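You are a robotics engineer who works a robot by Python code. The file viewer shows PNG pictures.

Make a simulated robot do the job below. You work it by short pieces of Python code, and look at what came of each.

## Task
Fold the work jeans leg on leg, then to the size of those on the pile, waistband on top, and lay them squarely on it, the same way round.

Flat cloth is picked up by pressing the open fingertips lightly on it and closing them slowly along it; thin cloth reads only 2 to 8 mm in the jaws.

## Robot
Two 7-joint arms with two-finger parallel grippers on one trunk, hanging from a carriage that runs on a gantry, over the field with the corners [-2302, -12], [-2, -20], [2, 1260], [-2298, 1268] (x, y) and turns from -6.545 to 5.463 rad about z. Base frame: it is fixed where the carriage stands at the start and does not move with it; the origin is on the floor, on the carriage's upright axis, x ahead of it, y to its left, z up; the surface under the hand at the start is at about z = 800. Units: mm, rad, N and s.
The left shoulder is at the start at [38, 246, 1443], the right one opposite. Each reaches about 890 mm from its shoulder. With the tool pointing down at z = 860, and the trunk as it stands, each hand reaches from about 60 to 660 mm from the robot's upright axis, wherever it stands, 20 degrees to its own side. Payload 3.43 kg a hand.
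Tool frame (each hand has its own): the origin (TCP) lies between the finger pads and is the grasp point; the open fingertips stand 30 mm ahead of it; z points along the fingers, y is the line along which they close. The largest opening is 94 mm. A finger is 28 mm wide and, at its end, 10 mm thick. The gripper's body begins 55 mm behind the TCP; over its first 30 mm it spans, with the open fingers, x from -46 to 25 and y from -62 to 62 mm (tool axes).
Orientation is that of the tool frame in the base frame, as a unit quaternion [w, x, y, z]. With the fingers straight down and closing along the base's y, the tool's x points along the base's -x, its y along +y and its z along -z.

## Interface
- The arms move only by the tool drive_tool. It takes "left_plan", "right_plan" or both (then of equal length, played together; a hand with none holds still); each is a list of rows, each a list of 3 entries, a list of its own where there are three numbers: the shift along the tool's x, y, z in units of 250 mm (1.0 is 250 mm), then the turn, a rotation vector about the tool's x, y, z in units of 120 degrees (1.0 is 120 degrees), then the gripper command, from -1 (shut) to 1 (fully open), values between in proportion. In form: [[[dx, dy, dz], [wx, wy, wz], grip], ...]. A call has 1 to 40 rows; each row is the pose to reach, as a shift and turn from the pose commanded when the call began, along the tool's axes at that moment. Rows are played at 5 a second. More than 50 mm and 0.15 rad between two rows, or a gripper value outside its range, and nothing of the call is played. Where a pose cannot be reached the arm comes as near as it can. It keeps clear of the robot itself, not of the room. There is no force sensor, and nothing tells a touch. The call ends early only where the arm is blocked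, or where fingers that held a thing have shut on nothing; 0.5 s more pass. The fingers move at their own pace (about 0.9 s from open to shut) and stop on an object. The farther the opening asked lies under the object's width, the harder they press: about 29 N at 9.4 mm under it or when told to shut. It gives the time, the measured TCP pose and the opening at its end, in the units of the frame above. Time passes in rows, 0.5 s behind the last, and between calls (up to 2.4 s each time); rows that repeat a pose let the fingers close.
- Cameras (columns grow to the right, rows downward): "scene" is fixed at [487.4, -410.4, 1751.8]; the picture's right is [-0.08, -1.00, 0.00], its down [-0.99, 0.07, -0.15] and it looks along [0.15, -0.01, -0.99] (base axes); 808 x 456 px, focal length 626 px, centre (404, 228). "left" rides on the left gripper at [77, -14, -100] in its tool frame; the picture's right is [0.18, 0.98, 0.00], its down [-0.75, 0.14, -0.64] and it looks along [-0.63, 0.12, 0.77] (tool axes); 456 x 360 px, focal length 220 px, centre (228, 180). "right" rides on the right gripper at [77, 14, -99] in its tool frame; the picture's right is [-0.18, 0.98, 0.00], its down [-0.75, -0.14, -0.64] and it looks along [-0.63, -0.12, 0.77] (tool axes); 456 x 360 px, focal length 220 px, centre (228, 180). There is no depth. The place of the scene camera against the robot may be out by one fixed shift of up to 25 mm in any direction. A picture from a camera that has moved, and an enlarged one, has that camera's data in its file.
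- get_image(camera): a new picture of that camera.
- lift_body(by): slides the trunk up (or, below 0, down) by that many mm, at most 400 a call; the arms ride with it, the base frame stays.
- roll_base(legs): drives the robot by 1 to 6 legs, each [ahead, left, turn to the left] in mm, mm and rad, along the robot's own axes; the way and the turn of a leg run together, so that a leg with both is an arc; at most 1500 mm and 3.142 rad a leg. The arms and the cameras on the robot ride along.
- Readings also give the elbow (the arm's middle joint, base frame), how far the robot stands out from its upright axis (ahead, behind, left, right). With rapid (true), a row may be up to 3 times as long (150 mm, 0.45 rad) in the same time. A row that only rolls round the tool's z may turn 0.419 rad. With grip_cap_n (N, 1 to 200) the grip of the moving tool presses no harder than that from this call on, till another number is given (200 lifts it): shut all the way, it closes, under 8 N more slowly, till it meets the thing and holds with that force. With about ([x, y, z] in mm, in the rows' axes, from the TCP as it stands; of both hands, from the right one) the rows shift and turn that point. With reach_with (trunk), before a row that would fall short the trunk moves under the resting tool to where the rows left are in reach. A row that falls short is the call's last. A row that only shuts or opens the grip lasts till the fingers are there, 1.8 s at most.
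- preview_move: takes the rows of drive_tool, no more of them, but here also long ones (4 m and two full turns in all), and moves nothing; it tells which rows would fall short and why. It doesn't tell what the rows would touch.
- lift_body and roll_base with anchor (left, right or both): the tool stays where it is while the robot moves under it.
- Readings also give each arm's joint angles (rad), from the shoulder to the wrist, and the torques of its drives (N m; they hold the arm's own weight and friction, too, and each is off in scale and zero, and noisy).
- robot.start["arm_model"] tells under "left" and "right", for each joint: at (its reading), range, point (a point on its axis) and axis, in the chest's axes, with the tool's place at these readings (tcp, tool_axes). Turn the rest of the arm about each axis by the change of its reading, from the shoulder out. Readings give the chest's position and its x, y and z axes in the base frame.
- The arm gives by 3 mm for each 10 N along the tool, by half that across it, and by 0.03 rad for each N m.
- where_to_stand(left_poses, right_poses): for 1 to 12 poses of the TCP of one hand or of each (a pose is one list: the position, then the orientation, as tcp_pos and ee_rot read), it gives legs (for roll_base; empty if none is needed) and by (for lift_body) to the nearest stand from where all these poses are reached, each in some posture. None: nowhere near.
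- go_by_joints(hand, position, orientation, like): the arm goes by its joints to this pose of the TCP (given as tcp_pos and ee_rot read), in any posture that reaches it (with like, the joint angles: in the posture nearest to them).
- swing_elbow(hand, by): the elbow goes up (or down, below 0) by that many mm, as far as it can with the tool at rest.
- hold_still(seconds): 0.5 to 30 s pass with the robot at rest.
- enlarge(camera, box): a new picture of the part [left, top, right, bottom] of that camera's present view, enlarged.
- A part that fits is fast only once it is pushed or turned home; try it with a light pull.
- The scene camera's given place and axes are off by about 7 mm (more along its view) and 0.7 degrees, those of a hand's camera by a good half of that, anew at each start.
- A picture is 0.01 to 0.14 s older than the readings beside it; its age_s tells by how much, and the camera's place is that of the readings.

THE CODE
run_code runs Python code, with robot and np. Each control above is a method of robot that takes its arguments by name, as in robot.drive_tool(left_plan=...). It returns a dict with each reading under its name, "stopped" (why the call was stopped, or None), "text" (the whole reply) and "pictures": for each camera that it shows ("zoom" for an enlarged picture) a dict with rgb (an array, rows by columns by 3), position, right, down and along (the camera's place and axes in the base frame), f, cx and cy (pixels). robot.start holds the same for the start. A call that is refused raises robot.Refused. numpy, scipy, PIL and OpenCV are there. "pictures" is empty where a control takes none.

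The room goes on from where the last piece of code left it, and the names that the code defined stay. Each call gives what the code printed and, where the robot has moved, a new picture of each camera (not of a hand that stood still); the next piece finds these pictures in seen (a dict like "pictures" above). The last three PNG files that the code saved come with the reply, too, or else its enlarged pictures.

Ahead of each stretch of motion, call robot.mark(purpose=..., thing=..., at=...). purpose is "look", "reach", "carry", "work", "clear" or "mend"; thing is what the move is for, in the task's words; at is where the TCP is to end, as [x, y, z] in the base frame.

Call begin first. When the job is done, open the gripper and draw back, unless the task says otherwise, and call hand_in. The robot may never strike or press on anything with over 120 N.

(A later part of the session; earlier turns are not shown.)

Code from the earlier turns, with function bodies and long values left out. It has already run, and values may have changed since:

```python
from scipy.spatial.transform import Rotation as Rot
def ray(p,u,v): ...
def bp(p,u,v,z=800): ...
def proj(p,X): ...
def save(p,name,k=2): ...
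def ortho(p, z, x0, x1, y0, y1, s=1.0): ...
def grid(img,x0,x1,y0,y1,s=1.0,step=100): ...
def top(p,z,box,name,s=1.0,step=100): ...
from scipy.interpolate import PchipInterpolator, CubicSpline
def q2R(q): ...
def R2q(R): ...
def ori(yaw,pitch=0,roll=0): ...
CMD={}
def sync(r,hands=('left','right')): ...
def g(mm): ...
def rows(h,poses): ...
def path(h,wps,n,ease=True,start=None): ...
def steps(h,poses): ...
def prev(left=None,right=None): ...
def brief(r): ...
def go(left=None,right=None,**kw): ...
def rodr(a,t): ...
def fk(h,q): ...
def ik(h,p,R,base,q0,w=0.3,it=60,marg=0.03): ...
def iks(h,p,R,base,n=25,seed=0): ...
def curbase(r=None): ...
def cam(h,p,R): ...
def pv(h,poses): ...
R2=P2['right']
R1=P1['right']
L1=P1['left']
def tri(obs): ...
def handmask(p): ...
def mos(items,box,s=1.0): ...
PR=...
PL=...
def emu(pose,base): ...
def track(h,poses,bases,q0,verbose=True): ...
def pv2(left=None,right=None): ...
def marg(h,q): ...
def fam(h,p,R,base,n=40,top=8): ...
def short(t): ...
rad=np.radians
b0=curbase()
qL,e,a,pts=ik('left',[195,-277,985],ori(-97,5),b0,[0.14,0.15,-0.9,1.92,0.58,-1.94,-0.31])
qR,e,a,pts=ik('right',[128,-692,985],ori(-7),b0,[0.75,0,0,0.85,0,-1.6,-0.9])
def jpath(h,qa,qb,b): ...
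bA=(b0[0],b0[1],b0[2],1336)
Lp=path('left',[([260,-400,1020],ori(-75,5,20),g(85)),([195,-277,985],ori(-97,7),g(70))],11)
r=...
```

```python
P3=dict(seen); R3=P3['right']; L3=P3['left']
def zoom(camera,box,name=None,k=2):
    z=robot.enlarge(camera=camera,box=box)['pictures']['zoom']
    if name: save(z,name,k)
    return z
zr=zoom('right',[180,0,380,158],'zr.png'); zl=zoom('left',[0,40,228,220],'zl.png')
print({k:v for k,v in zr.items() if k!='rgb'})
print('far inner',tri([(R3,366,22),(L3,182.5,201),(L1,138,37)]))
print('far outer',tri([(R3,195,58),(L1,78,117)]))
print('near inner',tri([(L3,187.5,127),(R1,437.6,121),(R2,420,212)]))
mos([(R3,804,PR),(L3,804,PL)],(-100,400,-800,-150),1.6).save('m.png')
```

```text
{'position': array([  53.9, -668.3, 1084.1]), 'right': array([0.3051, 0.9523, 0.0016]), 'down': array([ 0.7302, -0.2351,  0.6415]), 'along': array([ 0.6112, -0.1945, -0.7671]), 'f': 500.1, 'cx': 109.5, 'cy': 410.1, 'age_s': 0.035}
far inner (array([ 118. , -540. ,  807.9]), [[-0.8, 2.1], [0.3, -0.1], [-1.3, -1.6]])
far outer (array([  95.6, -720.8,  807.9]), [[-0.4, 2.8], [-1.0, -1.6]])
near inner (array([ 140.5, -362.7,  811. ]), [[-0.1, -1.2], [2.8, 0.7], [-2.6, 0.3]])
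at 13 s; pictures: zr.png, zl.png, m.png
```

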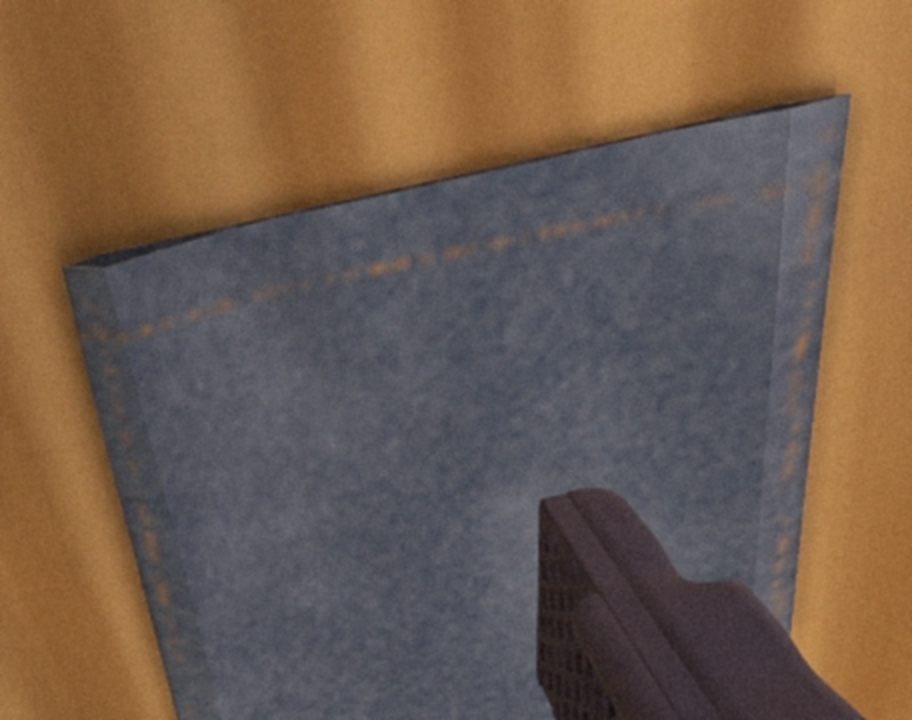

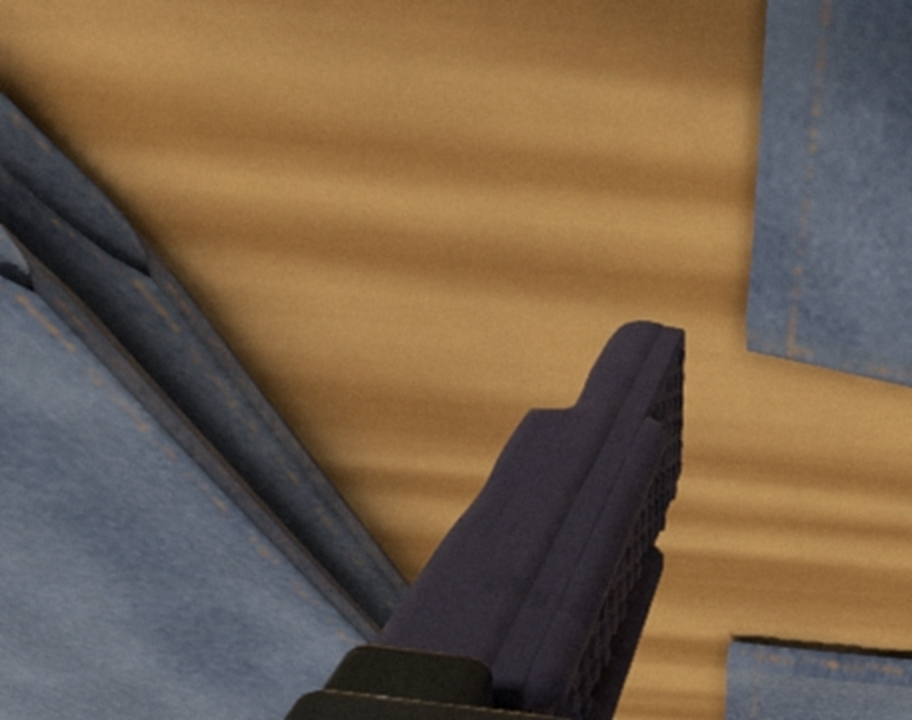

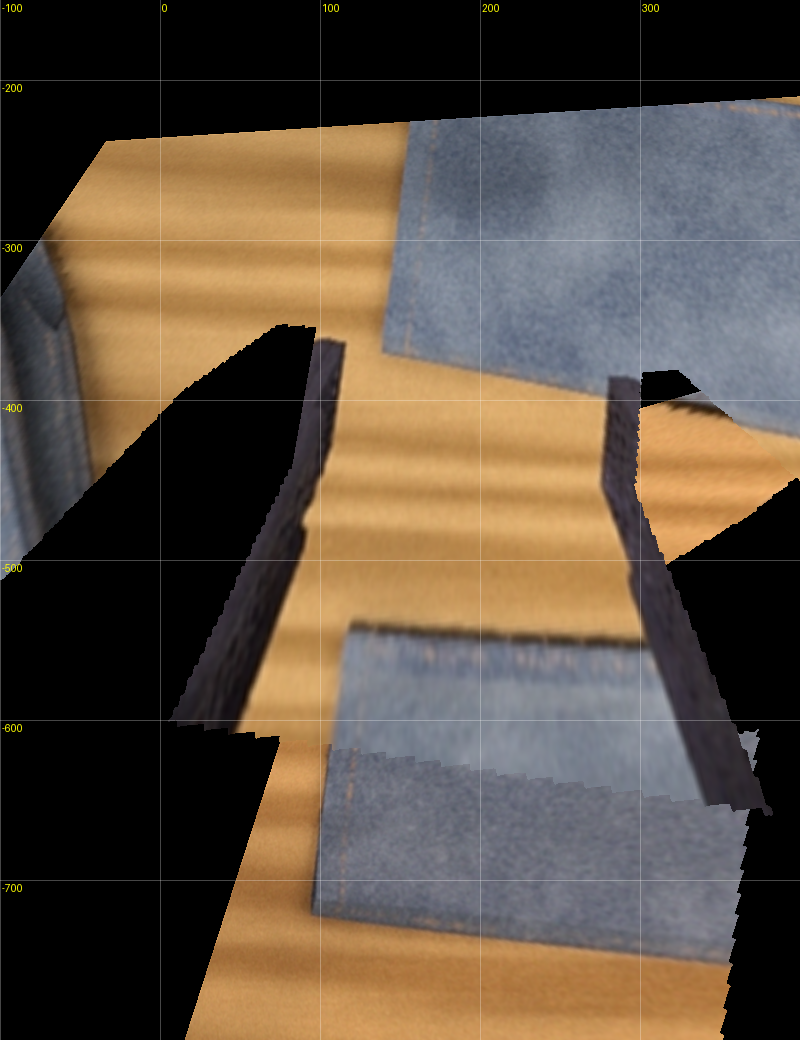

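```python
print('pile notch top',tri([(R1,362,58),(L3,7.5,111)]),'low',tri([(R1,362,58),(L3,37,108)]))
GL=np.array([184,-277,835.]); GR=np.array([124,-689,834.])
robot.mark(purpose="reach", thing="work jeans (both hems)", at=GR.tolist())
r=robot.lift_body(by=-107); sync(r); brief(r)
Lp=path('left',[(GL+[0,0,14],ori(-97,5),g(70)),(GL,ori(-97,5),g(70))],7)
Rp=path('right',[(GR+[0,0,14],ori(-7,0,2),g(70)),(GR,ori(-7,0,2),g(70))],7)
t=pv2(Lp,Rp); print(t)
if 'every row' in t: r=go(Lp,Rp)
```

```text
pile notch top (array([ -65.3, -336.1,  843.2]), [[-0.1, 0.8], [-0.7, -0.7]]) low (array([ -51. , -338.3,  820.3]), [[-0.7, 4.9], [-4.5, -4.7]])
t 15.1 stopped None base [-0.8, -1.5, -1.02] chest [-1.5, -0.2, 1335.8]
left [195.9, -277.3, 878.2] cmd [ 195.9 -277.3  878.2] dang 0.0 w 70.9 elbow [233.0, 100.0, 996.0] 
   q [-0.08, 0.075, -0.658, 1.963, 0.073, -1.733, -0.08] 
   tq [4.37, -3.85, 1.35, 7.8, -0.26, 0.31, -0.09]
right [127.7, -692.0, 878.2] cmd [ 127.7 -692.   878.2] dang 0.0 w 94.0 elbow [-59.0, -385.0, 1114.0] 
   q [0.77, 0.01, 0.009, 0.759, -0.042, -1.531, -0.867] 
   tq [24.43, 0.85, -0.15, 9.83, 0.08, 0.08, 0.02]
every row is in reach
t 16.8 stopped None base [-0.8, -1.5, -1.02] chest [-1.5, -0.1, 1335.8]
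left [184.1, -276.9, 835.2] cmd [ 184. -277.  835.] dang 0.003 w 70.9 elbow [232.0, 99.0, 996.0] 
   q [-0.077, 0.073, -0.689, 1.843, 0.075, -1.646, -0.052] 
   tq [4.47, -5.17, 0.33, 8.31, -0.22, 0.28, -0.11]
right [123.6, -689.4, 834.0] cmd [ 124. -689.  834.] dang 0.006 w 70.4 elbow [-54.0, -398.0, 1131.0] 
   q [0.833, 0.014, 0.031, 0.524, -0.051, -1.382, -0.883] 
   tq [24.68, 0.89, -0.4, 10.01, 0.06, 0.01, 0.04]
EXTRA ["left joints allow a turn about the tool's z of: [3.142, -3.84]", "right joints allow a turn about the tool's z of: [4.363, -2.618]"]
at 17 s; pictures: scene, right, left
```

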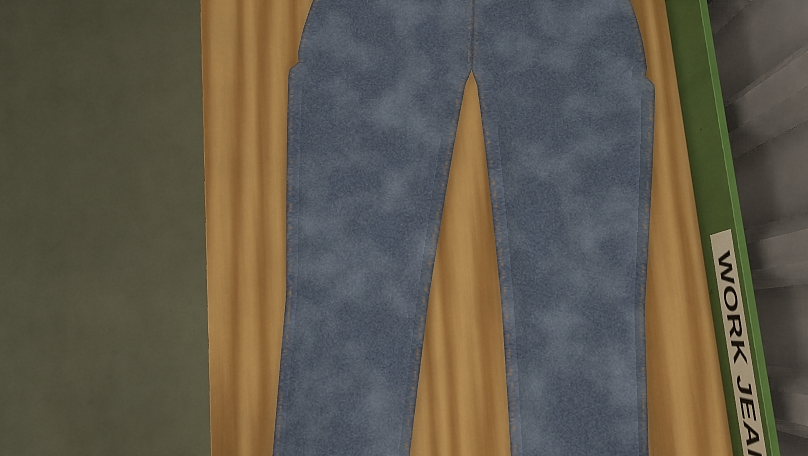

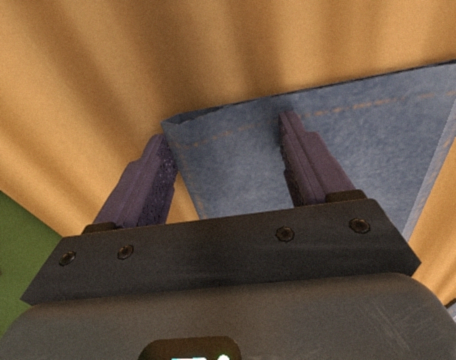

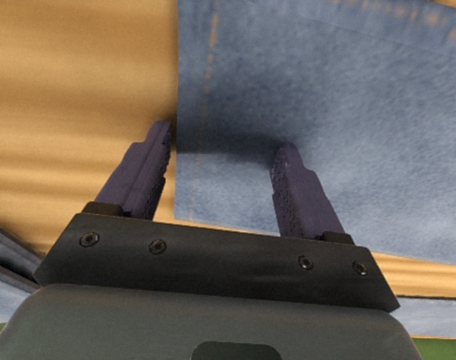

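```python
def force(h,r,r0):
    q=np.array(r[h+'_joint angles']); t,T,pts,axs=fk(h,q); J=np.cross(axs,t-pts)/1000
    d=np.array(r[h+'_joint torques'])-np.array(r0[h+'_joint torques'])
    return round(float(-(J[:,2]@d)/(J[:,2]@J[:,2])),1)
r0=r
GL[2]=830.5; GR[2]=829.5
r=go([(GL+[0,0,2],ori(-97,5),g(70)),(GL,ori(-97,5),g(70))],[(GR+[0,0,2],ori(-7,0,2),g(70)),(GR,ori(-7,0,2),g(70))])
print(force('left',r,r0),force('right',r,r0))
zr=zoom('right',[130,70,340,236],'zr.png'); zl=zoom('left',[120,70,330,236],'zl.png')
```

```text
t 17.5 stopped None base [-0.8, -1.5, -1.02] chest [-1.5, -0.0, 1335.9]
left [183.9, -277.0, 833.0] cmd [ 184.  -277.   830.5] dang 0.005 w 70.9 elbow [234.0, 98.0, 996.0] 
   q [-0.072, 0.077, -0.698, 1.834, 0.077, -1.641, -0.044] 
   tq [3.87, -3.54, 0.81, 4.82, -0.03, 0.51, -0.16]
right [123.8, -689.5, 831.2] cmd [ 124.  -689.   829.5] dang 0.005 w 70.6 elbow [-52.0, -400.0, 1135.0] 
   q [0.848, 0.016, 0.031, 0.487, -0.051, -1.363, -0.885] 
   tq [23.6, 0.93, 0.21, 8.86, -0.01, 0.27, 0.01]
EXTRA ["left joints allow a turn about the tool's z of: [3.316, -4.014]", "right joints allow a turn about the tool's z of: [4.363, -2.443]"]
6.6 2.1
at 18 s; pictures: scene, zr.png, zl.png
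```

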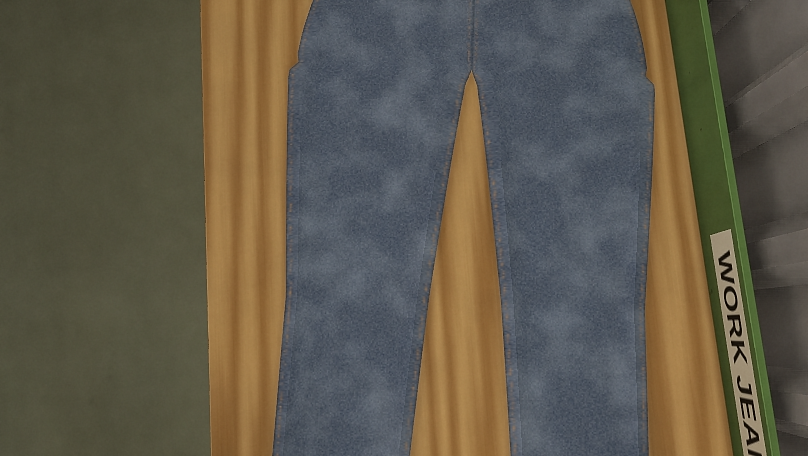

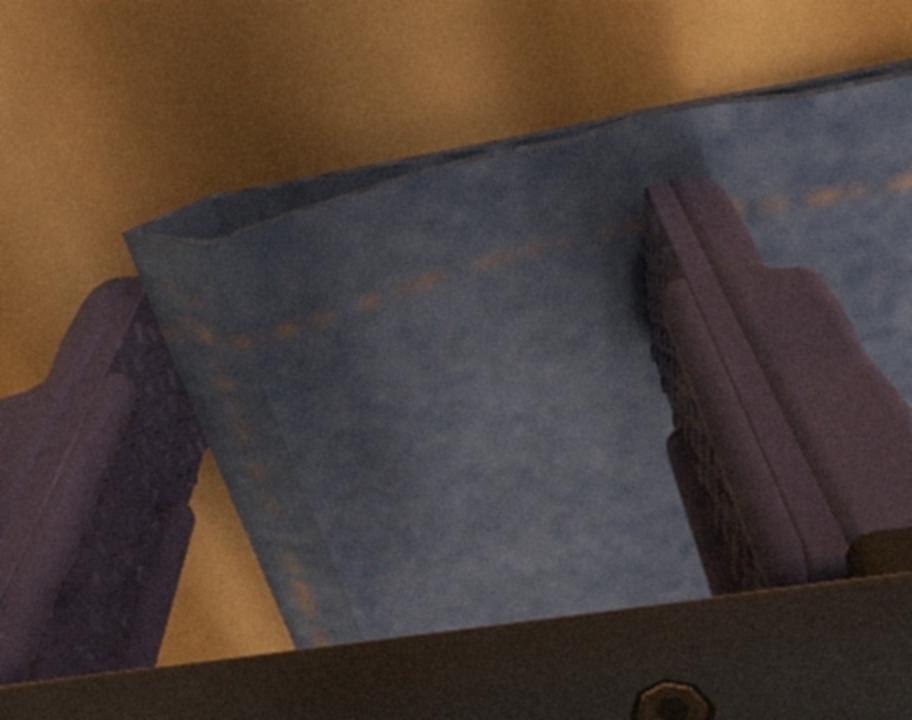

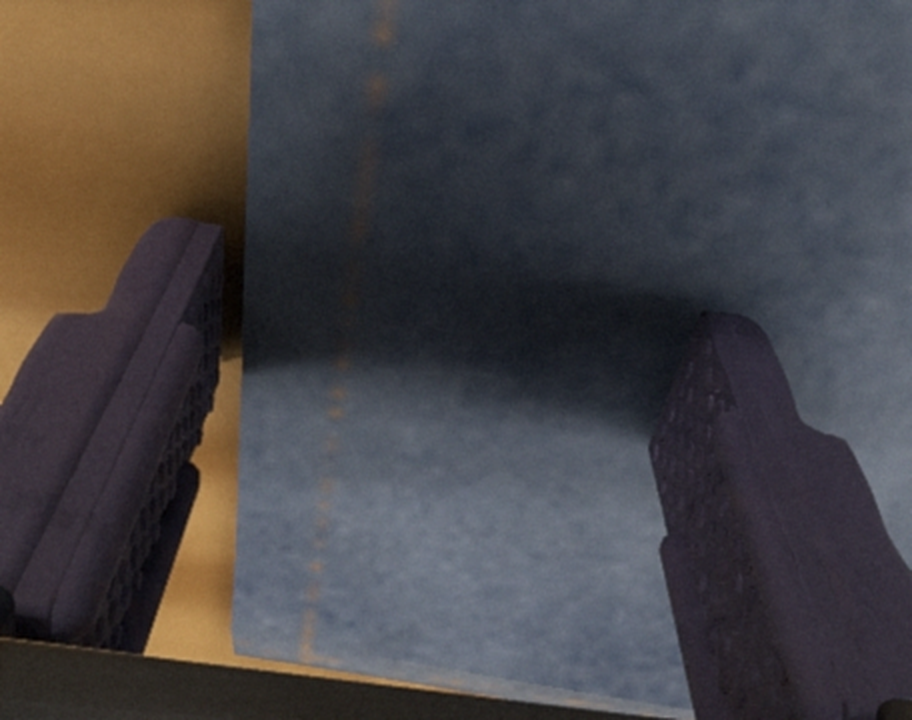

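```python
def pinch(h,shift,n=9,w0=70,hold=3):
    p,R,_=CMD[h]; out=[]
    for i in range(1,n+1):
        out.append((p+np.array(shift,float)*i/n,R,g(w0*(1-i/n))))
    return out+[out[-1]]*hold
ax=np.array([np.cos(rad(-7)),np.sin(rad(-7)),0]); ay=np.array([-ax[1],ax[0],0])
robot.mark(purpose="reach", thing="work jeans (both hems)", at=(GR+ay*20).tolist())
r=go(pinch('left',ax*22),pinch('right',ay*20))
```

```text
t 20.0 stopped None base [-0.8, -1.5, -1.02] chest [-1.2, -0.8, 1335.8]
left [206.4, -280.9, 833.4] cmd [ 205.8 -279.7  830.5] dang 0.007 w 5.8 elbow [230.0, 98.0, 996.0] 
   q [-0.084, 0.063, -0.623, 1.834, 0.058, -1.639, -0.106] 
   tq [2.93, -3.31, 1.15, 5.77, -0.16, 0.0, -0.1]
right [127.5, -672.7, 832.7] cmd [ 126.4 -669.1  829.5] dang 0.007 w 7.2 elbow [-59.0, -377.0, 1107.0] 
   q [0.74, -0.002, 0.021, 0.682, -0.052, -1.443, -0.864] 
   tq [19.08, 0.93, -0.01, 7.26, 0.15, -0.35, -0.01]
EXTRA ["left joints allow a turn about the tool's z of: [3.316, -4.014]", "right joints allow a turn about the tool's z of: [4.712, -2.793]"]
at 20 s; pictures: scene, right, left
```

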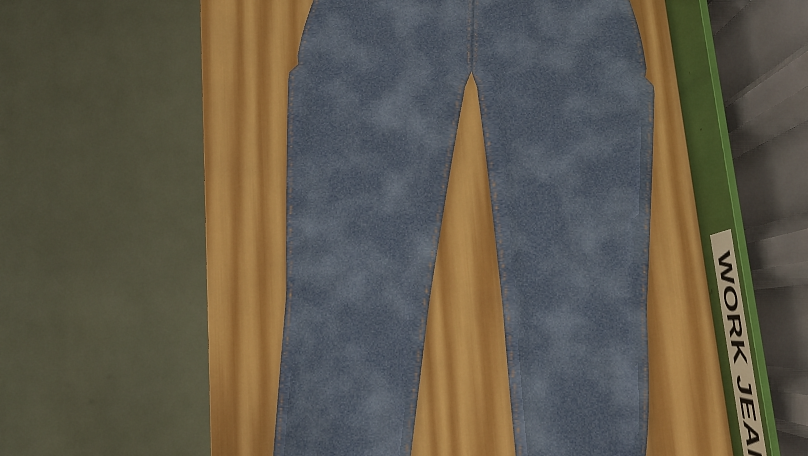

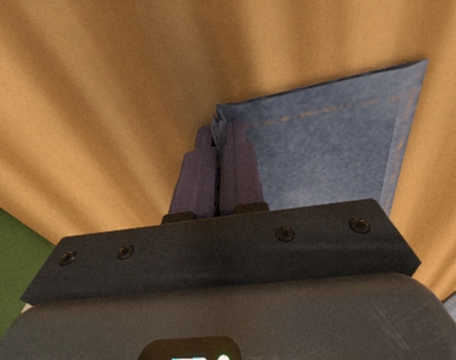

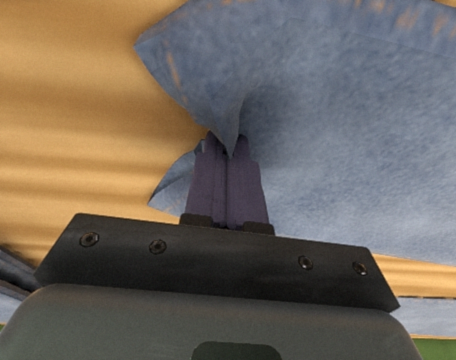

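```python
pl=CMD['left'][0].copy(); pr=CMD['right'][0].copy()
for pt,dz in [(20,100),(16,90),(12,70)]:
    Lp=path('left',[(pl+[0,0,25]-ax*3,ori(-97,8),-1),(pl+[0,0,dz]-ax*35,ori(-97,pt),-1)],8)
    Rp=path('right',[(pr+[0,0,30]-ax*3,ori(-7,0,0),-1),(pr+[0,0,120]-ax*35,ori(-7,0,0),-1)],8)
    t=pv2(Lp,Rp); print(pt,dz,t)
    if 'every row' in t: break
if 'every row' in t:
    robot.mark(purpose="carry", thing="work jeans (drawn into reach by the hems)", at=Rp[-1][0].tolist())
    r=go(Lp,Rp)
```

```text
20 100 every row is in reach
t 23.3 stopped None base [-0.8, -1.5, -1.02] chest [-1.3, -0.0, 1335.8]
left [170.8, -275.6, 930.3] cmd [ 171.1 -275.4  930.5] dang 0.006 w 4.5 elbow [249.0, 127.0, 998.0] 
   q [-0.119, 0.164, -0.749, 2.166, 0.075, -1.616, 0.028] 
   tq [3.7, -3.36, 0.54, 7.92, -0.3, 0.59, -0.12]
right [91.6, -664.9, 948.7] cmd [  91.7 -664.9  949.5] dang 0.003 w 7.0 elbow [-82.0, -353.0, 1076.0] 
   q [0.609, 0.014, 0.059, 1.223, -0.089, -1.834, -0.873] 
   tq [22.28, 1.72, 0.0, 10.28, 0.09, -0.1, -0.03]
EXTRA ["left joints allow a turn about the tool's z of: [3.142, -3.665]", "right joints allow a turn about the tool's z of: [0.349, -3.142]"]
at 24 s; pictures: scene, right, left
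```

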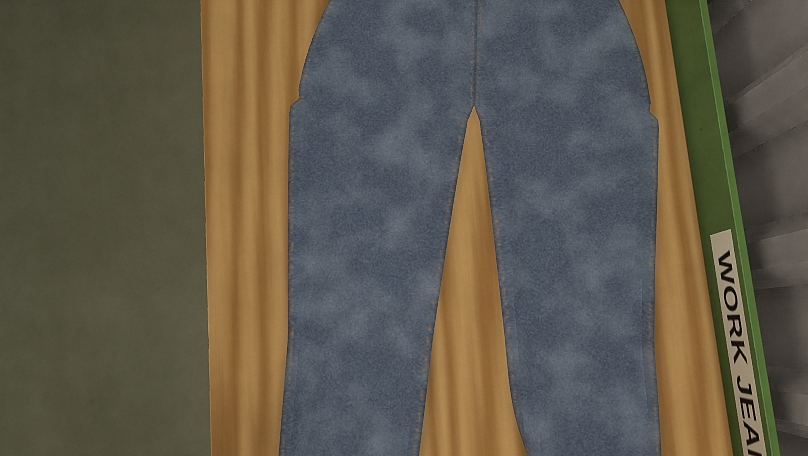

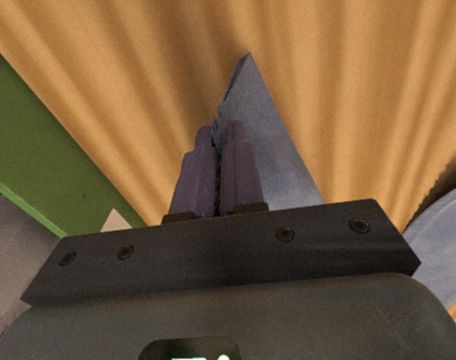

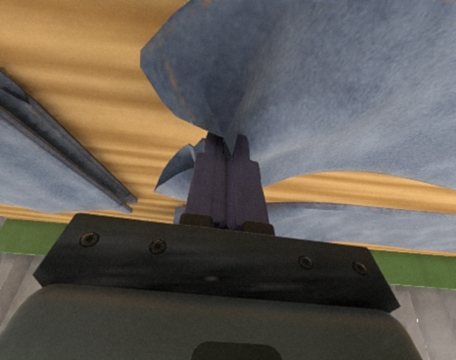

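```python
pl=CMD['left'][0].copy(); pr=CMD['right'][0].copy()
Lp=path('left',[(pl+[0,0,5]-ax*22,ori(-97,22),-1)],4)
Rp=path('right',[(pr+[0,0,50]-ax*5,ori(-7,0,-14),-1)],4)
t=pv2(Lp,Rp); print(t)
def leg_to(x,y,hd=None):
    b=curbase(); dh=0 if hd is None else hd-b[2]
    d=Rot.from_euler('z',-b[2]).apply([x-b[0],y-b[1],0])[:2]
    if abs(dh)>1e-4:
        V=np.array([[np.sin(dh),-(1-np.cos(dh))],[1-np.cos(dh),np.sin(dh)]])/dh; d=np.linalg.solve(V,d)
    return [float(d[0]),float(d[1]),float(dh)]
if 'every row' in t:
    robot.mark(purpose="carry", thing="work jeans (drawn into reach by the hems)", at=(Rp[-1][0]+[-440,66,0]).tolist())
    r=go(Lp,Rp)
    lg=leg_to(-441,65); print(lg)
    r=robot.roll_base(legs=[lg]); sync(r); brief(r)
```

```text
every row is in reach
t 25.1 stopped None base [-0.8, -1.5, -1.02] chest [-1.3, 0.3, 1335.8]
left [148.6, -272.0, 935.2] cmd [ 149.3 -272.7  935.5] dang 0.003 w 4.5 elbow [270.0, 124.0, 999.0] 
   q [-0.072, 0.216, -0.859, 2.183, 0.079, -1.597, 0.143] 
   tq [3.4, -4.07, 1.69, 7.27, -0.13, 0.55, 0.0]
right [87.0, -663.9, 998.0] cmd [  86.7 -664.3  999.5] dang 0.006 w 7.0 elbow [-114.0, -347.0, 1060.0] 
   q [0.527, 0.099, -0.091, 1.487, -0.094, -1.82, -0.773] 
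   tq [21.85, 1.51, 2.1, 9.87, 0.26, 0.07, -0.05]
EXTRA ["left joints allow a turn about the tool's z of: [3.665, -3.491]", "right joints allow a turn about the tool's z of: [0.175, -3.142]"]
[-287.0508752006088, -340.2941155038749, 0.0]
t 28.6 stopped None base [-447.4, 57.2, -1.013] chest [-445.9, 60.3, 1335.8]
left [-292.9, -210.8, 935.3] cmd [-292.9 -210.8  935.3] dang 0.0 w 4.5 elbow [-177.0, 187.0, 999.0] 
   q [-0.073, 0.215, -0.855, 2.183, 0.079, -1.597, 0.14] 
   tq [2.92, -5.13, 1.61, 8.38, -0.11, 0.58, -0.12]
right [-351.0, -603.1, 999.0] cmd [-351.  -603.1  999. ] dang 0.0 w 7.0 elbow [-555.0, -288.0, 1060.0] 
   q [0.529, 0.099, -0.089, 1.489, -0.094, -1.822, -0.773] 
   tq [21.19, 1.79, 1.45, 9.9, 0.25, 0.09, 0.01]
at 29 s; pictures: scene, right, left
```

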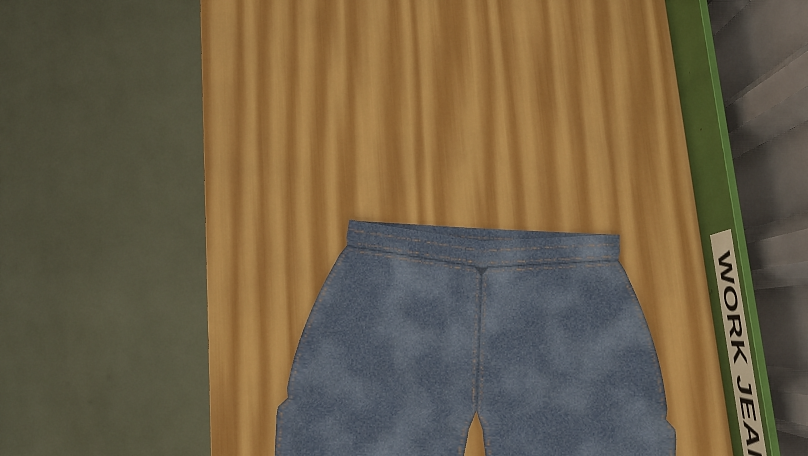

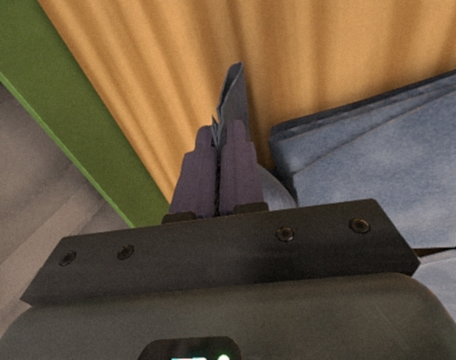

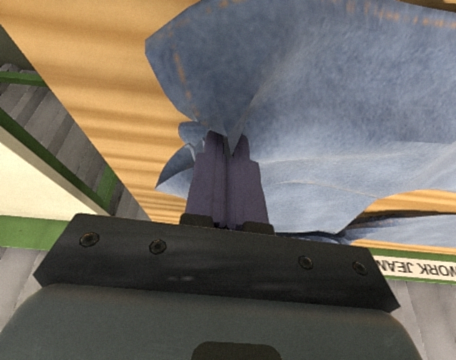

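```python
P4=dict(seen); S4=P4['scene']
top(S4,806,(230,730,-900,-100),'s.png',1.3)
for n,uv in dict(wn=(349,220),wf=(620,235),wc=(484,227),bn=(347,246),bf=(619,261),hipn=(288,398),hipf=(666,417),crotch=(477,410)).items(): print(n,bp(S4,*uv,806).round())
save(P4['right'],'a.png',2); save(P4['left'],'b.png',2)
```

```text
wn [ 650. -338.  806.]
wf [ 596. -749.  806.]
wc [ 624. -543.  806.]
bn [ 611. -333.  806.]
bf [ 556. -742.  806.]
hipn [ 393. -233.  806.]
hipf [ 324. -782.  806.]
crotch [ 355. -507.  806.]
at 29 s; pictures: s.png, a.png, b.png
```

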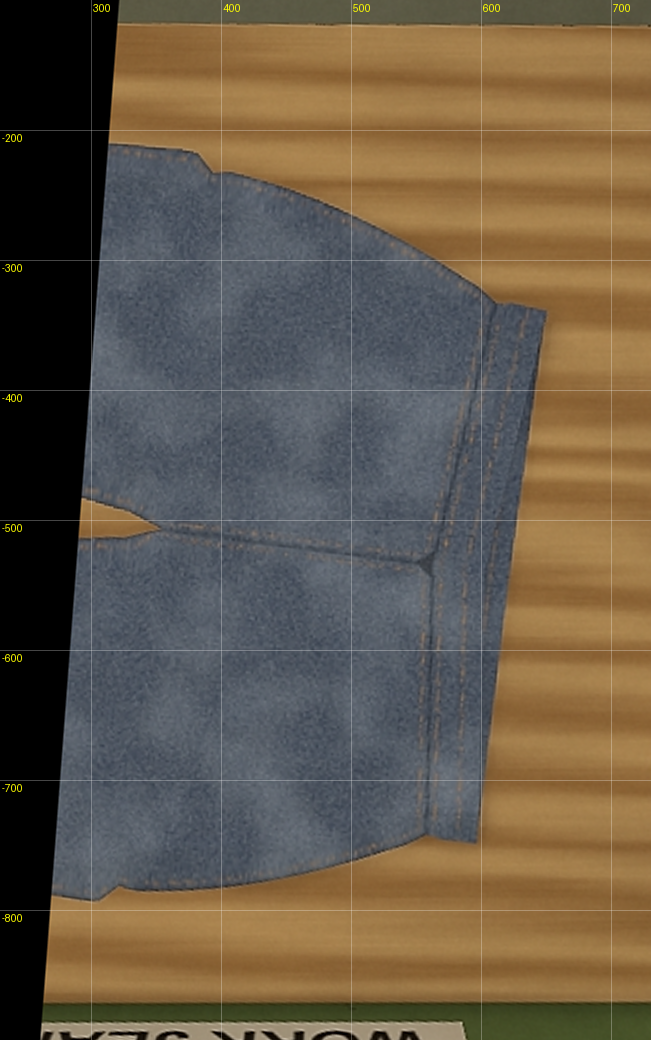

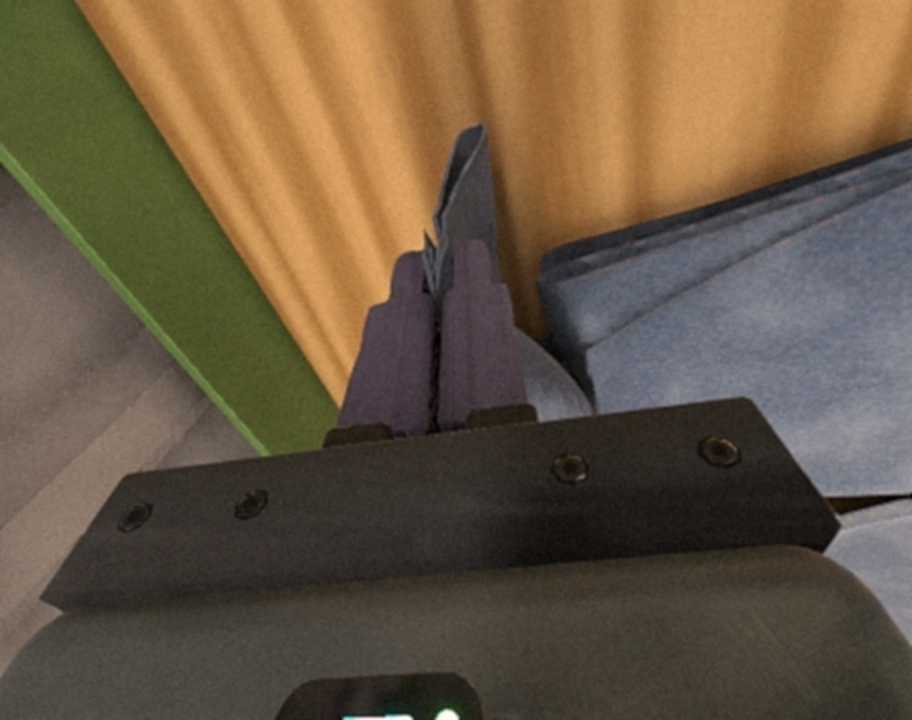

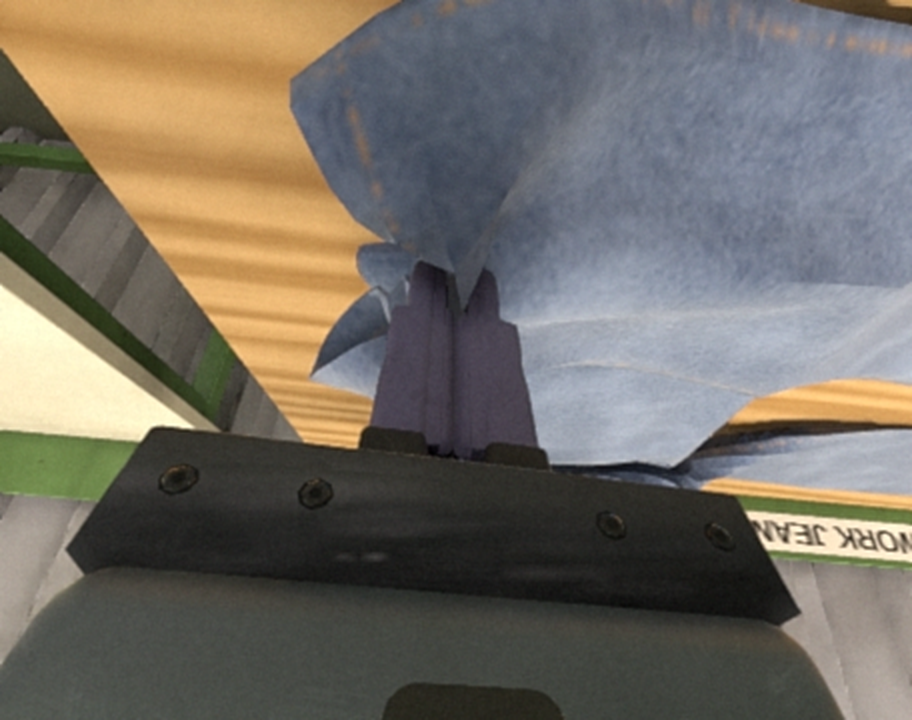

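```python
W=np.array([624,-539,0.]); th=rad(-7.6); U=-np.array([np.cos(th),np.sin(th),0]); V=np.array([-np.sin(th),np.cos(th),0])
def J(u,v,z): return W+U*u+V*v+[0,0,z]
def tipR(tip,R): return np.array(tip,float)-R.apply([0,0,30])
YL=-187.6; YR=-7.6
def flip(uL=75,vL0=-187,vL1=180,Ld=920,vR0=None,vR1=205,n=26):
    # tips of both hands, as functions of s
    s=np.array([0,.18,.36,.55,.72,.87,1])
    vL=np.array([vL0,vL0+25,-105,-5,80,145,vL1]); zL=np.array([801,868,930,962,940,885,828])
    rl=np.array([0,5,15,28,40,46,48])
    vR=np.array([vR0,vR0+20,-90,30,110,172,vR1]); zR=np.array([970,985,1000,1000,962,895,832])
    rr=np.array([-30,-32,-40,-52,-55,-52,-48])
    t=np.arange(1,n+1)/n; t=0.5*t+0.5*(3*t**2-2*t**3); f=lambda y:PchipInterpolator(s,y)(t)
    vL,zL,rl,vR,zR,rr=map(f,(vL,zL,rl,vR,zR,rr)); pl=f(np.array([-15,-12,-8,-4,0,0,0]))
    Lp=[];Rp=[]
    for i in range(n):
        uR=uL+np.sqrt(Ld**2-(vL[i]-vR[i])**2-(zL[i]-zR[i])**2)
        RL=ori(YL,pl[i],rl[i]); RR=ori(YR,0,rr[i])
        Lp.append((tipR(J(uL,vL[i],zL[i]),RL),RL,-1)); Rp.append((tipR(J(uR,vR[i],zR[i]),RR),RR,-1))
    return Lp,Rp
bF=(0,-15,rad(-128),1290)
Lf,Rf=flip(vR0=-195,n=12)
gl=(J(75,-205,830),ori(YL,-15),g(50))
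print('L'); _=track('left',[gl]+Lf,bF,[0.8,0,0,0.8,0,-1.4,2.0])
print('R'); _=track('right',Rf,bF,r['right_joint angles'])
```

```text
L
0 [ 523. -732.  830.] [ 0.22  1.03  0.51  0.46 -0.92 -1.02 -1.1 ] 0.0 0.0 elb [ 365. -431. 1137.]
1 [ 518. -709.  850.] [ 0.    1.03  0.64  0.68 -1.18 -0.99 -0.81] 0.0 0.0 elb [ 389. -403. 1131.]
2 [ 520. -698.  876.] [-0.12  1.03  0.77  0.81 -1.32 -0.97 -0.69] 0.0 0.0 elb [ 404. -387. 1132.]
3 [ 523. -681.  906.] [-0.36  1.06  0.88  0.98 -1.44 -0.79 -0.5 ] 0.1 0.0 elb [ 431. -362. 1148.]
4 [ 529. -651.  940.] [-0.79  1.04  1.12  1.25 -1.43 -0.53 -0.34] 0.1 0.0 elb [ 469. -311. 1176.]
5 [ 536. -608.  967.] [-0.96  0.87  1.33  1.48 -1.43 -0.45 -0.34] 0.0 0.0 elb [ 484. -246. 1171.]
6 [ 545. -548.  986.] [-1.    0.63  1.49  1.68 -1.44 -0.37 -0.42] 0.0 0.0 elb [ 478. -170. 1150.]
7 [ 554. -491.  984.] [-0.97  0.41  1.59  1.77 -1.41 -0.26 -0.56] 0.0 0.0 elb [ 450. -104. 1123.]
8 [ 562. -439.  966.] [-0.93  0.22  1.65  1.77 -1.36 -0.14 -0.75] 0.0 0.0 elb [ 413.  -57. 1099.]
9 [ 568. -394.  937.] [-0.9   0.09  1.67  1.72 -1.32 -0.05 -0.94] 0.1 0.0 elb [ 380.  -27. 1085.]
10 [ 572. -361.  902.] [-0.88  0.01  1.66  1.63 -1.28  0.01 -1.1 ] 0.1 0.0 elb [ 359.  -14. 1076.]
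11 [ 575. -340.  872.] [-0.86 -0.01  1.64  1.54 -1.26  0.06 -1.22] 0.0 0.0 elb [ 350.  -10. 1071.]
12 [ 576. -329.  848.] [-0.85 -0.02  1.61  1.46 -1.24  0.09 -1.3 ] 0.0 0.0 elb [ 346.  -11. 1068.]
R
0 [-373. -585. 1000.] [ 0.77 -0.26 -0.28  1.1  -0.43 -1.36 -1.28] 0.1 0.0 elb [-296. -150. 1079.]
1 [-375. -577. 1006.] [ 0.74 -0.26 -0.26  1.16 -0.45 -1.39 -1.28] 0.0 0.0 elb [-294. -144. 1070.]
2 [-376. -560. 1012.] [ 0.68 -0.25 -0.24  1.28 -0.48 -1.42 -1.27] 0.0 0.0 elb [-288. -131. 1055.]
3 [-373. -515. 1021.] [ 0.52 -0.24 -0.2   1.54 -0.55 -1.46 -1.28] 0.0 0.0 elb [-267.  -97. 1021.]
4 [-366. -456. 1022.] [ 0.31 -0.25 -0.14  1.82 -0.63 -1.45 -1.31] 0.0 0.0 elb [-230.  -50.  987.]
5 [-358. -385. 1019.] [ 0.05 -0.31 -0.03  2.1  -0.75 -1.36 -1.38] 0.0 0.0 elb [-166.    4.  969.]
6 [-350. -327. 1012.] [-0.08 -0.37  0.15  2.26 -1.15 -1.25 -1.18] 0.0 0.0 elb [-129.   27.  971.]
7 [-345. -281.  984.] [-0.25 -0.33  0.2   2.34 -1.13 -1.08 -1.24] 0.0 0.0 elb [-104.   80.  971.]
8 [-339. -241.  948.] [-0.4  -0.32  0.25  2.36 -1.09 -0.96 -1.34] 0.0 0.0 elb [-81. 122. 979.]
9 [-336. -211.  909.] [-0.5  -0.32  0.29  2.33 -1.03 -0.87 -1.46] 0.0 0.0 elb [-61. 147. 991.]
10 [-333. -192.  877.] [-0.55 -0.33  0.31  2.28 -0.98 -0.83 -1.56] 0.0 0.0 elb [-51. 158. 999.]
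11 [-332. -182.  852.] [-0.57 -0.33  0.32  2.23 -0.94 -0.81 -1.63] 0.0 0.0 elb [ -46.  162. 1002.]
at 29 s; pictures: none, as the robot has not moved
```

```python
a=path('left',[([-303,-217,890],ori(-97,18),-1),([-312,-222,846],ori(-97,14),-1)],6)
b=[(np.array([-318,-221,846.]),ori(-97,14),g(20)),(np.array([-326,-220,847.]),ori(-97,14),g(40)),(np.array([-334,-219,849.]),ori(-97,14),g(56)),(np.array([-338,-218,853.]),ori(-97,14),g(56))]
c=path('left',[([-335,-215,905],ori(-97,16),g(56)),([-270,-215,970],ori(-100,22),g(56))],5,start=b[-1])
t=pv2(a+b+c); print(t,steps('left',a+b+c))
if 'every row' in t:
    robot.mark(purpose="carry", thing="work jeans (near hem laid down)", at=a[-1][0].tolist())
    r=go(a)
    robot.mark(purpose="clear", thing="work jeans (near hem)", at=c[-1][0].tolist())
    r=go(b+c)
```

```text
every row is in reach (np.float64(35.4), 0.046)
t 32.0 stopped None base [-447.7, 57.2, -1.013] chest [-446.1, 60.3, 1335.8]
left [-311.3, -221.4, 846.6] cmd [-312. -222.  846.] dang 0.011 w 4.5 elbow [-194.0, 168.0, 997.0] 
   q [-0.049, 0.145, -0.885, 1.894, 0.075, -1.508, 0.147] 
   tq [2.26, -6.48, 0.62, 7.92, -0.37, 0.35, -0.07]
right [-351.3, -603.1, 999.0] cmd [-351.  -603.1  999. ] dang 0.002 w 7.0 elbow [-556.0, -288.0, 1060.0] 
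   q [0.529, 0.099, -0.089, 1.489, -0.094, -1.822, -0.773] 
   tq [21.02, 1.07, 1.78, 10.09, 0.21, 0.11, -0.01]
EXTRA ["left joints allow a turn about the tool's z of: [4.538, -4.014]"]
t 34.7 stopped None base [-447.7, 57.2, -1.013] chest [-446.4, 60.4, 1335.8]
left [-270.4, -214.9, 969.8] cmd [-270. -215.  970.] dang 0.006 w 56.0 elbow [-208.0, 181.0, 996.0] 
   q [-0.113, 0.119, -0.721, 2.248, 0.091, -1.703, -0.086] 
   tq [3.69, -3.67, 0.13, 7.15, -0.28, 0.59, -0.01]
right [-351.7, -602.9, 998.9] cmd [-351.  -603.1  999. ] dang 0.002 w 7.0 elbow [-556.0, -288.0, 1060.0] 
   q [0.529, 0.099, -0.089, 1.489, -0.094, -1.822, -0.773] 
   tq [20.85, 1.84, 1.33, 10.15, 0.26, 0.12, 0.02]
EXTRA ["left joints allow a turn about the tool's z of: [2.793, -3.491]"]
at 35 s; pictures: scene, left
```

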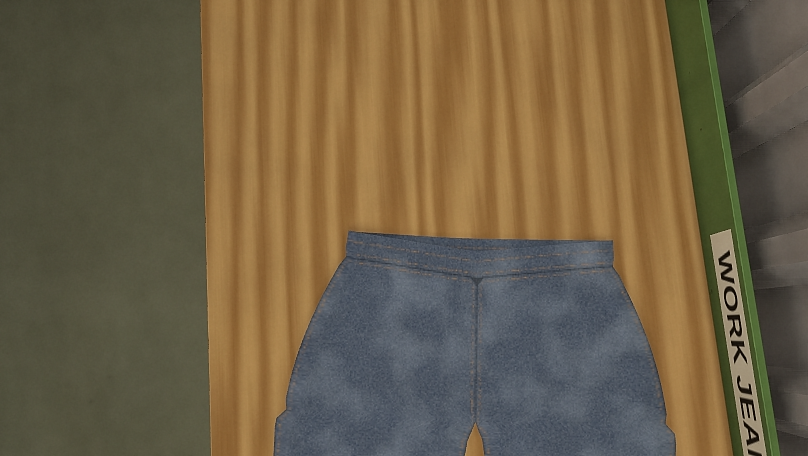

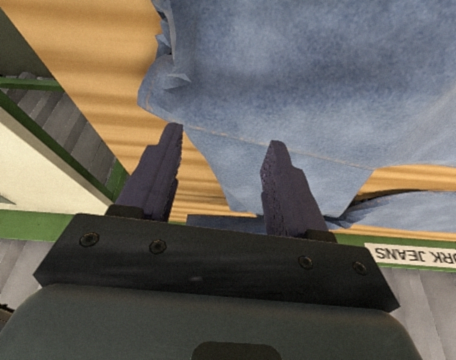

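```python
P5=dict(seen); S5=P5['scene']
zl=zoom('left',[110,0,262,140],'zl.png')
mos([(P5['left'],835,PL)],(-500,200,-700,-100),1.4).save('m.png')
for n,uv in dict(wn=(349,231),wf=(613,241),wc=(478,238),bn=(345,257),bf=(613,267),hipn=(287,410),hipf=(664,424),crotch=(474,421),yoke=(476,280)).items(): print(n,bp(S5,*uv,806).round())
```

```text
wn [ 633. -337.  806.]
wf [ 588. -737.  806.]
wc [ 608. -533.  806.]
bn [ 594. -329.  806.]
bf [ 548. -732.  806.]
hipn [ 376. -230.  806.]
hipf [ 315. -777.  806.]
crotch [ 340. -502.  806.]
yoke [ 544. -524.  806.]
at 35 s; pictures: zl.png, m.png
```

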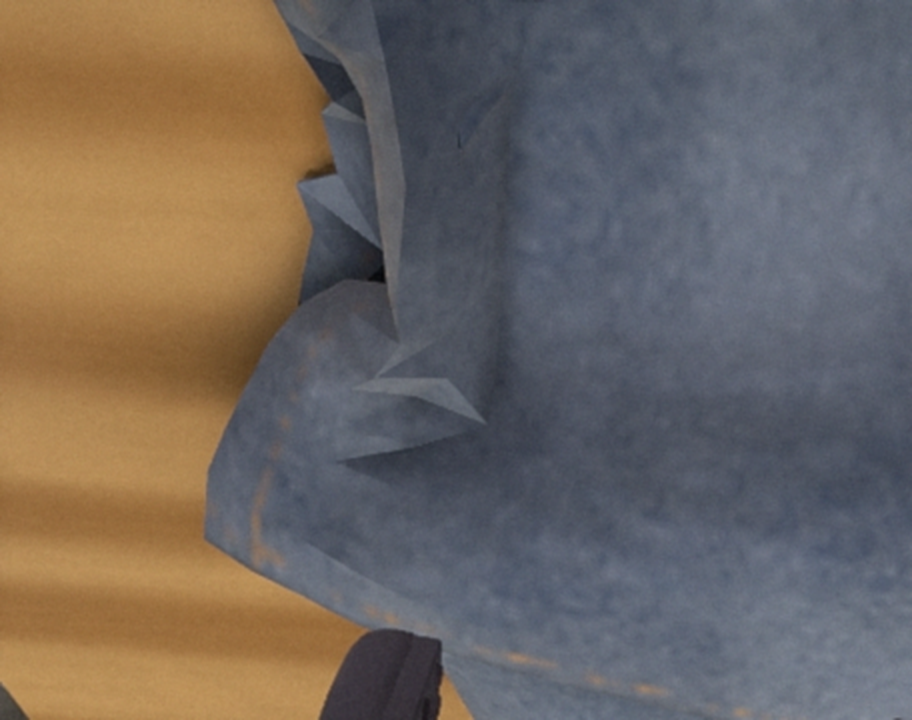

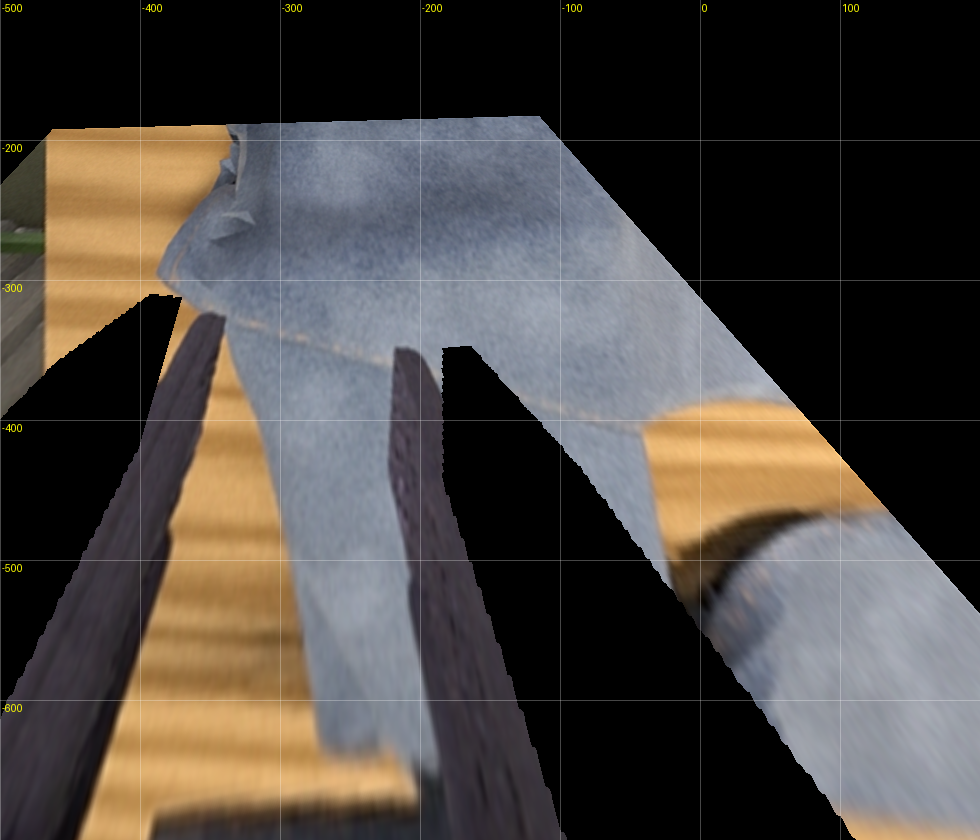

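```python
W=np.array([608,-530,0.]); th=rad(-6.5); U=-np.array([np.cos(th),np.sin(th),0]); V=np.array([-np.sin(th),np.cos(th),0]); YL=-186.5; YR=-6.5
def interp_base(a,b,t): return tuple(np.array(a)*(1-t)+np.array(b)*t)
cb=curbase()
def chestpose(a,l,z,base): return np.r_[Rot.from_euler('z',base[2]).apply([a,l,0])[:2]+base[:2],z]
Lw=(chestpose(420,300,1000,cb),ori(np.degrees(cb[2])-60,5),g(50))
for hd,cz in [(-105,1280),(-112,1290),(-120,1300),(-120,1336)]:
    bF=(0,-15,rad(hd),cz)
    Lf,Rf=flip(vR0=-190,n=20)
    hold=(CMD['right'][0],ori(YR,0,-28),-1)
    Rs=[CMD['right']]*2+[emu(hold,interp_base(cb,bF,t)) for t in (.25,.5,.75,1,1,1,1,1)]
    gl=(J(75,-207,830),ori(YL,-15),g(50))
    Ls=[(chestpose(370,150,990,cb),ori(np.degrees(cb[2])-50,15),g(50))]+[Lw]*5+[emu((J(110,-100,960),ori(-178,-5),g(50)),bF),emu((J(75,-207,880),ori(YL,-15),g(50)),bF),emu(gl,bF),emu(gl,bF)]
    print(hd,cz,pv2(Ls+[emu(p,bF) for p in Lf],Rs+[emu(p,bF) for p in Rf]))
```

```text
-105 1280 left hand would fall short: row 1, 2, 3, 4, 5, 6, 7, 8, 9, 10, 11, 12, 13, 14, 15, 16, 17, 18, 19, 20, 21, 22, 23, 24, 25, 26, 27, 28, 29, 30 (row 1: the arm would meet the robot's body; short by 118.0 mm and 0.14 rad; another posture of the arm reaches the last pose; with reach_with the robot looks for a place from which the rows are in reach)
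right hand would fall short: row 20, 21, 22, 23, 24, 25, 26, 27, 28, 29, 30 (row 20: the arm would meet the robot's body; short by 10.0 mm and 0.017 rad; another posture of the arm reaches the last pose; with reach_with the robot looks for a place from which the rows are in reach)
-112 1290 left hand would fall short: row 1, 2, 3, 4, 5, 6, 7, 8, 9, 10, 11, 12, 13, 14, 15, 16, 17, 18, 19, 20, 21, 22, 23, 24, 25, 26, 27, 28, 29, 30 (row 1: the arm would meet the robot's body; short by 118.0 mm and 0.14 rad; another posture of the arm reaches the last pose; with reach_with the robot looks for a place from which the rows are in reach)
-120 1300 left hand would fall short: row 1, 2, 3, 4, 5, 6, 7, 8, 9, 10, 11, 12, 13, 14, 15, 16, 17, 18, 19, 20, 21, 22, 23, 24, 25, 26, 27, 28, 29, 30 (row 1: the arm would meet the robot's body; short by 118.0 mm and 0.14 rad; another posture of the arm reaches the last pose; with reach_with the robot looks for a place from which the rows are in reach)
-120 1336 left hand would fall short: row 1, 2, 3, 4, 5, 6, 7, 8, 9, 10, 11, 12, 13, 14, 15, 16, 17, 18, 19, 20, 21, 22, 23, 24, 25, 26, 27, 28, 29, 30 (row 1: the arm would meet the robot's body; short by 118.0 mm and 0.14 rad; another posture of the arm reaches the last pose; with reach_with the robot looks for a place from which the rows are in reach)
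at 35 s; pictures: scene
```

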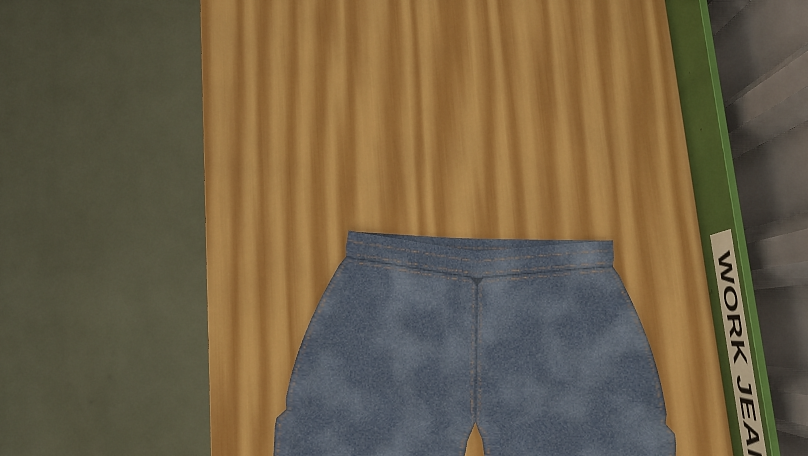

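```python
bF=(0,-15,rad(-118),1300)
Lf,Rf=flip(vR0=-190,n=10)
gl=(J(75,-207,830),ori(YL,-15),g(50))
S=fam('left',gl[0],gl[1],bF)
_=track('left',[gl]+Lf,bF,S[0][0])
print(short(pv2(right=[emu((CMD['right'][0],ori(YR,0,-28),-1),interp_base(cb,bF,t)) for t in (.25,.5,.75,1)])))
```

```text
[ 0.45  0.67  0.56  0.71 -0.06 -1.35 -1.94] marg 0.65 elb [ 334. -389. 1082.]
[ 0.44  0.72  0.52  0.67 -0.32 -1.33 -1.69] marg 0.64 elb [ 347. -389. 1091.]
[ 0.62  0.61  0.61  0.57  0.59 -1.24 -2.6 ] marg 0.4 elb [ 301. -419. 1097.]
[ 0.71  0.62  0.66  0.47  0.73 -1.14 -2.77] marg 0.24 elb [ 296. -434. 1114.]
[ 0.59  0.89  0.16  0.42 -0.78 -1.09 -1.17] marg 0.38 elb [ 367. -416. 1143.]
[ 1.03  0.78 -2.31  0.06 -0.84  0.71  0.2 ] marg 0.03 elb [ 297. -455. 1150.]
[ 0.68  0.92 -0.02  0.32 -0.84 -0.98 -1.08] marg 0.28 elb [ 363. -428. 1159.]
[ 1.11  0.85 -2.26  0.22 -0.86  0.58  0.18] marg 0.19 elb [ 313. -461. 1175.]
[1.07 0.85 2.54 0.15 0.86 0.63 2.11] marg 0.03 elb [ 353. -443. 1176.]
[ 1.14  0.88 -2.28  0.28 -0.85  0.56  0.2 ] marg 0.24 elb [ 318. -462. 1182.]
[1.14 0.81 2.44 0.27 0.85 0.56 2.09] marg 0.12 elb [ 338. -455. 1186.]
[ 0.91  0.91 -0.35  0.06 -0.84 -0.79 -1.05] marg 0.03 elb [ 339. -455. 1189.]
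[1.17 0.79 2.43 0.33 0.83 0.55 2.06] marg 0.13 elb [ 331. -460. 1191.]
[ 1.2   0.91 -2.38  0.4  -0.79  0.55  0.29] marg 0.19 elb [ 330. -463. 1198.]
[1.3  0.75 2.54 0.54 0.64 0.59 1.8 ] marg 0.03 elb [ 311. -475. 1212.]
0 [ 510. -727.  830.] [ 0.45  0.67  0.56  0.71 -0.06 -1.35 -1.94] 0.0 0.0 elb [ 334. -389. 1082.]
1 [ 506. -700.  854.] [ 0.3   0.59  0.71  1.01 -0.1  -1.5  -1.95] 0.1 0.0 elb [ 332. -352. 1048.]
2 [ 508. -685.  887.] [ 0.26  0.53  0.83  1.2  -0.14 -1.59 -1.99] 0.1 0.0 elb [ 325. -337. 1035.]
3 [ 513. -657.  927.] [ 0.25  0.44  1.01  1.42 -0.2  -1.69 -2.08] 0.0 0.0 elb [ 307. -323. 1018.]
4 [ 519. -611.  962.] [ 0.31  0.31  1.24  1.66 -0.27 -1.78 -2.24] 0.0 0.0 elb [ 267. -320. 1004.]
5 [ 529. -541.  986.] [ 0.47  0.2   1.55  1.88 -0.32 -1.88 -2.52] 0.0 0.0 elb [ 217. -344. 1010.]
6 [ 538. -472.  982.] [ 0.68  0.23  1.88  1.99 -0.32 -1.97 -2.88] 0.0 0.0 elb [ 200. -388. 1042.]
7 [ 546. -412.  957.] [ 0.89  0.39  2.25  1.98 -0.67 -1.98 -2.97] 16.3 0.061 elb [ 227. -435. 1094.]
8 [ 551. -364.  915.] [ 0.9   0.57  2.54  1.86 -0.95 -1.98 -2.97] 29.1 0.104 elb [ 280. -435. 1108.]
9 [ 555. -336.  878.] [ 0.77  0.54  2.54  1.78 -0.86 -1.98 -2.97] 37.1 0.15 elb [ 283. -412. 1080.]
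10 [ 556. -321.  848.] [ 0.69  0.52  2.54  1.72 -0.8  -1.98 -2.97] 43.8 0.192 elb [ 284. -395. 1063.]
OK
at 35 s; pictures: scene
```

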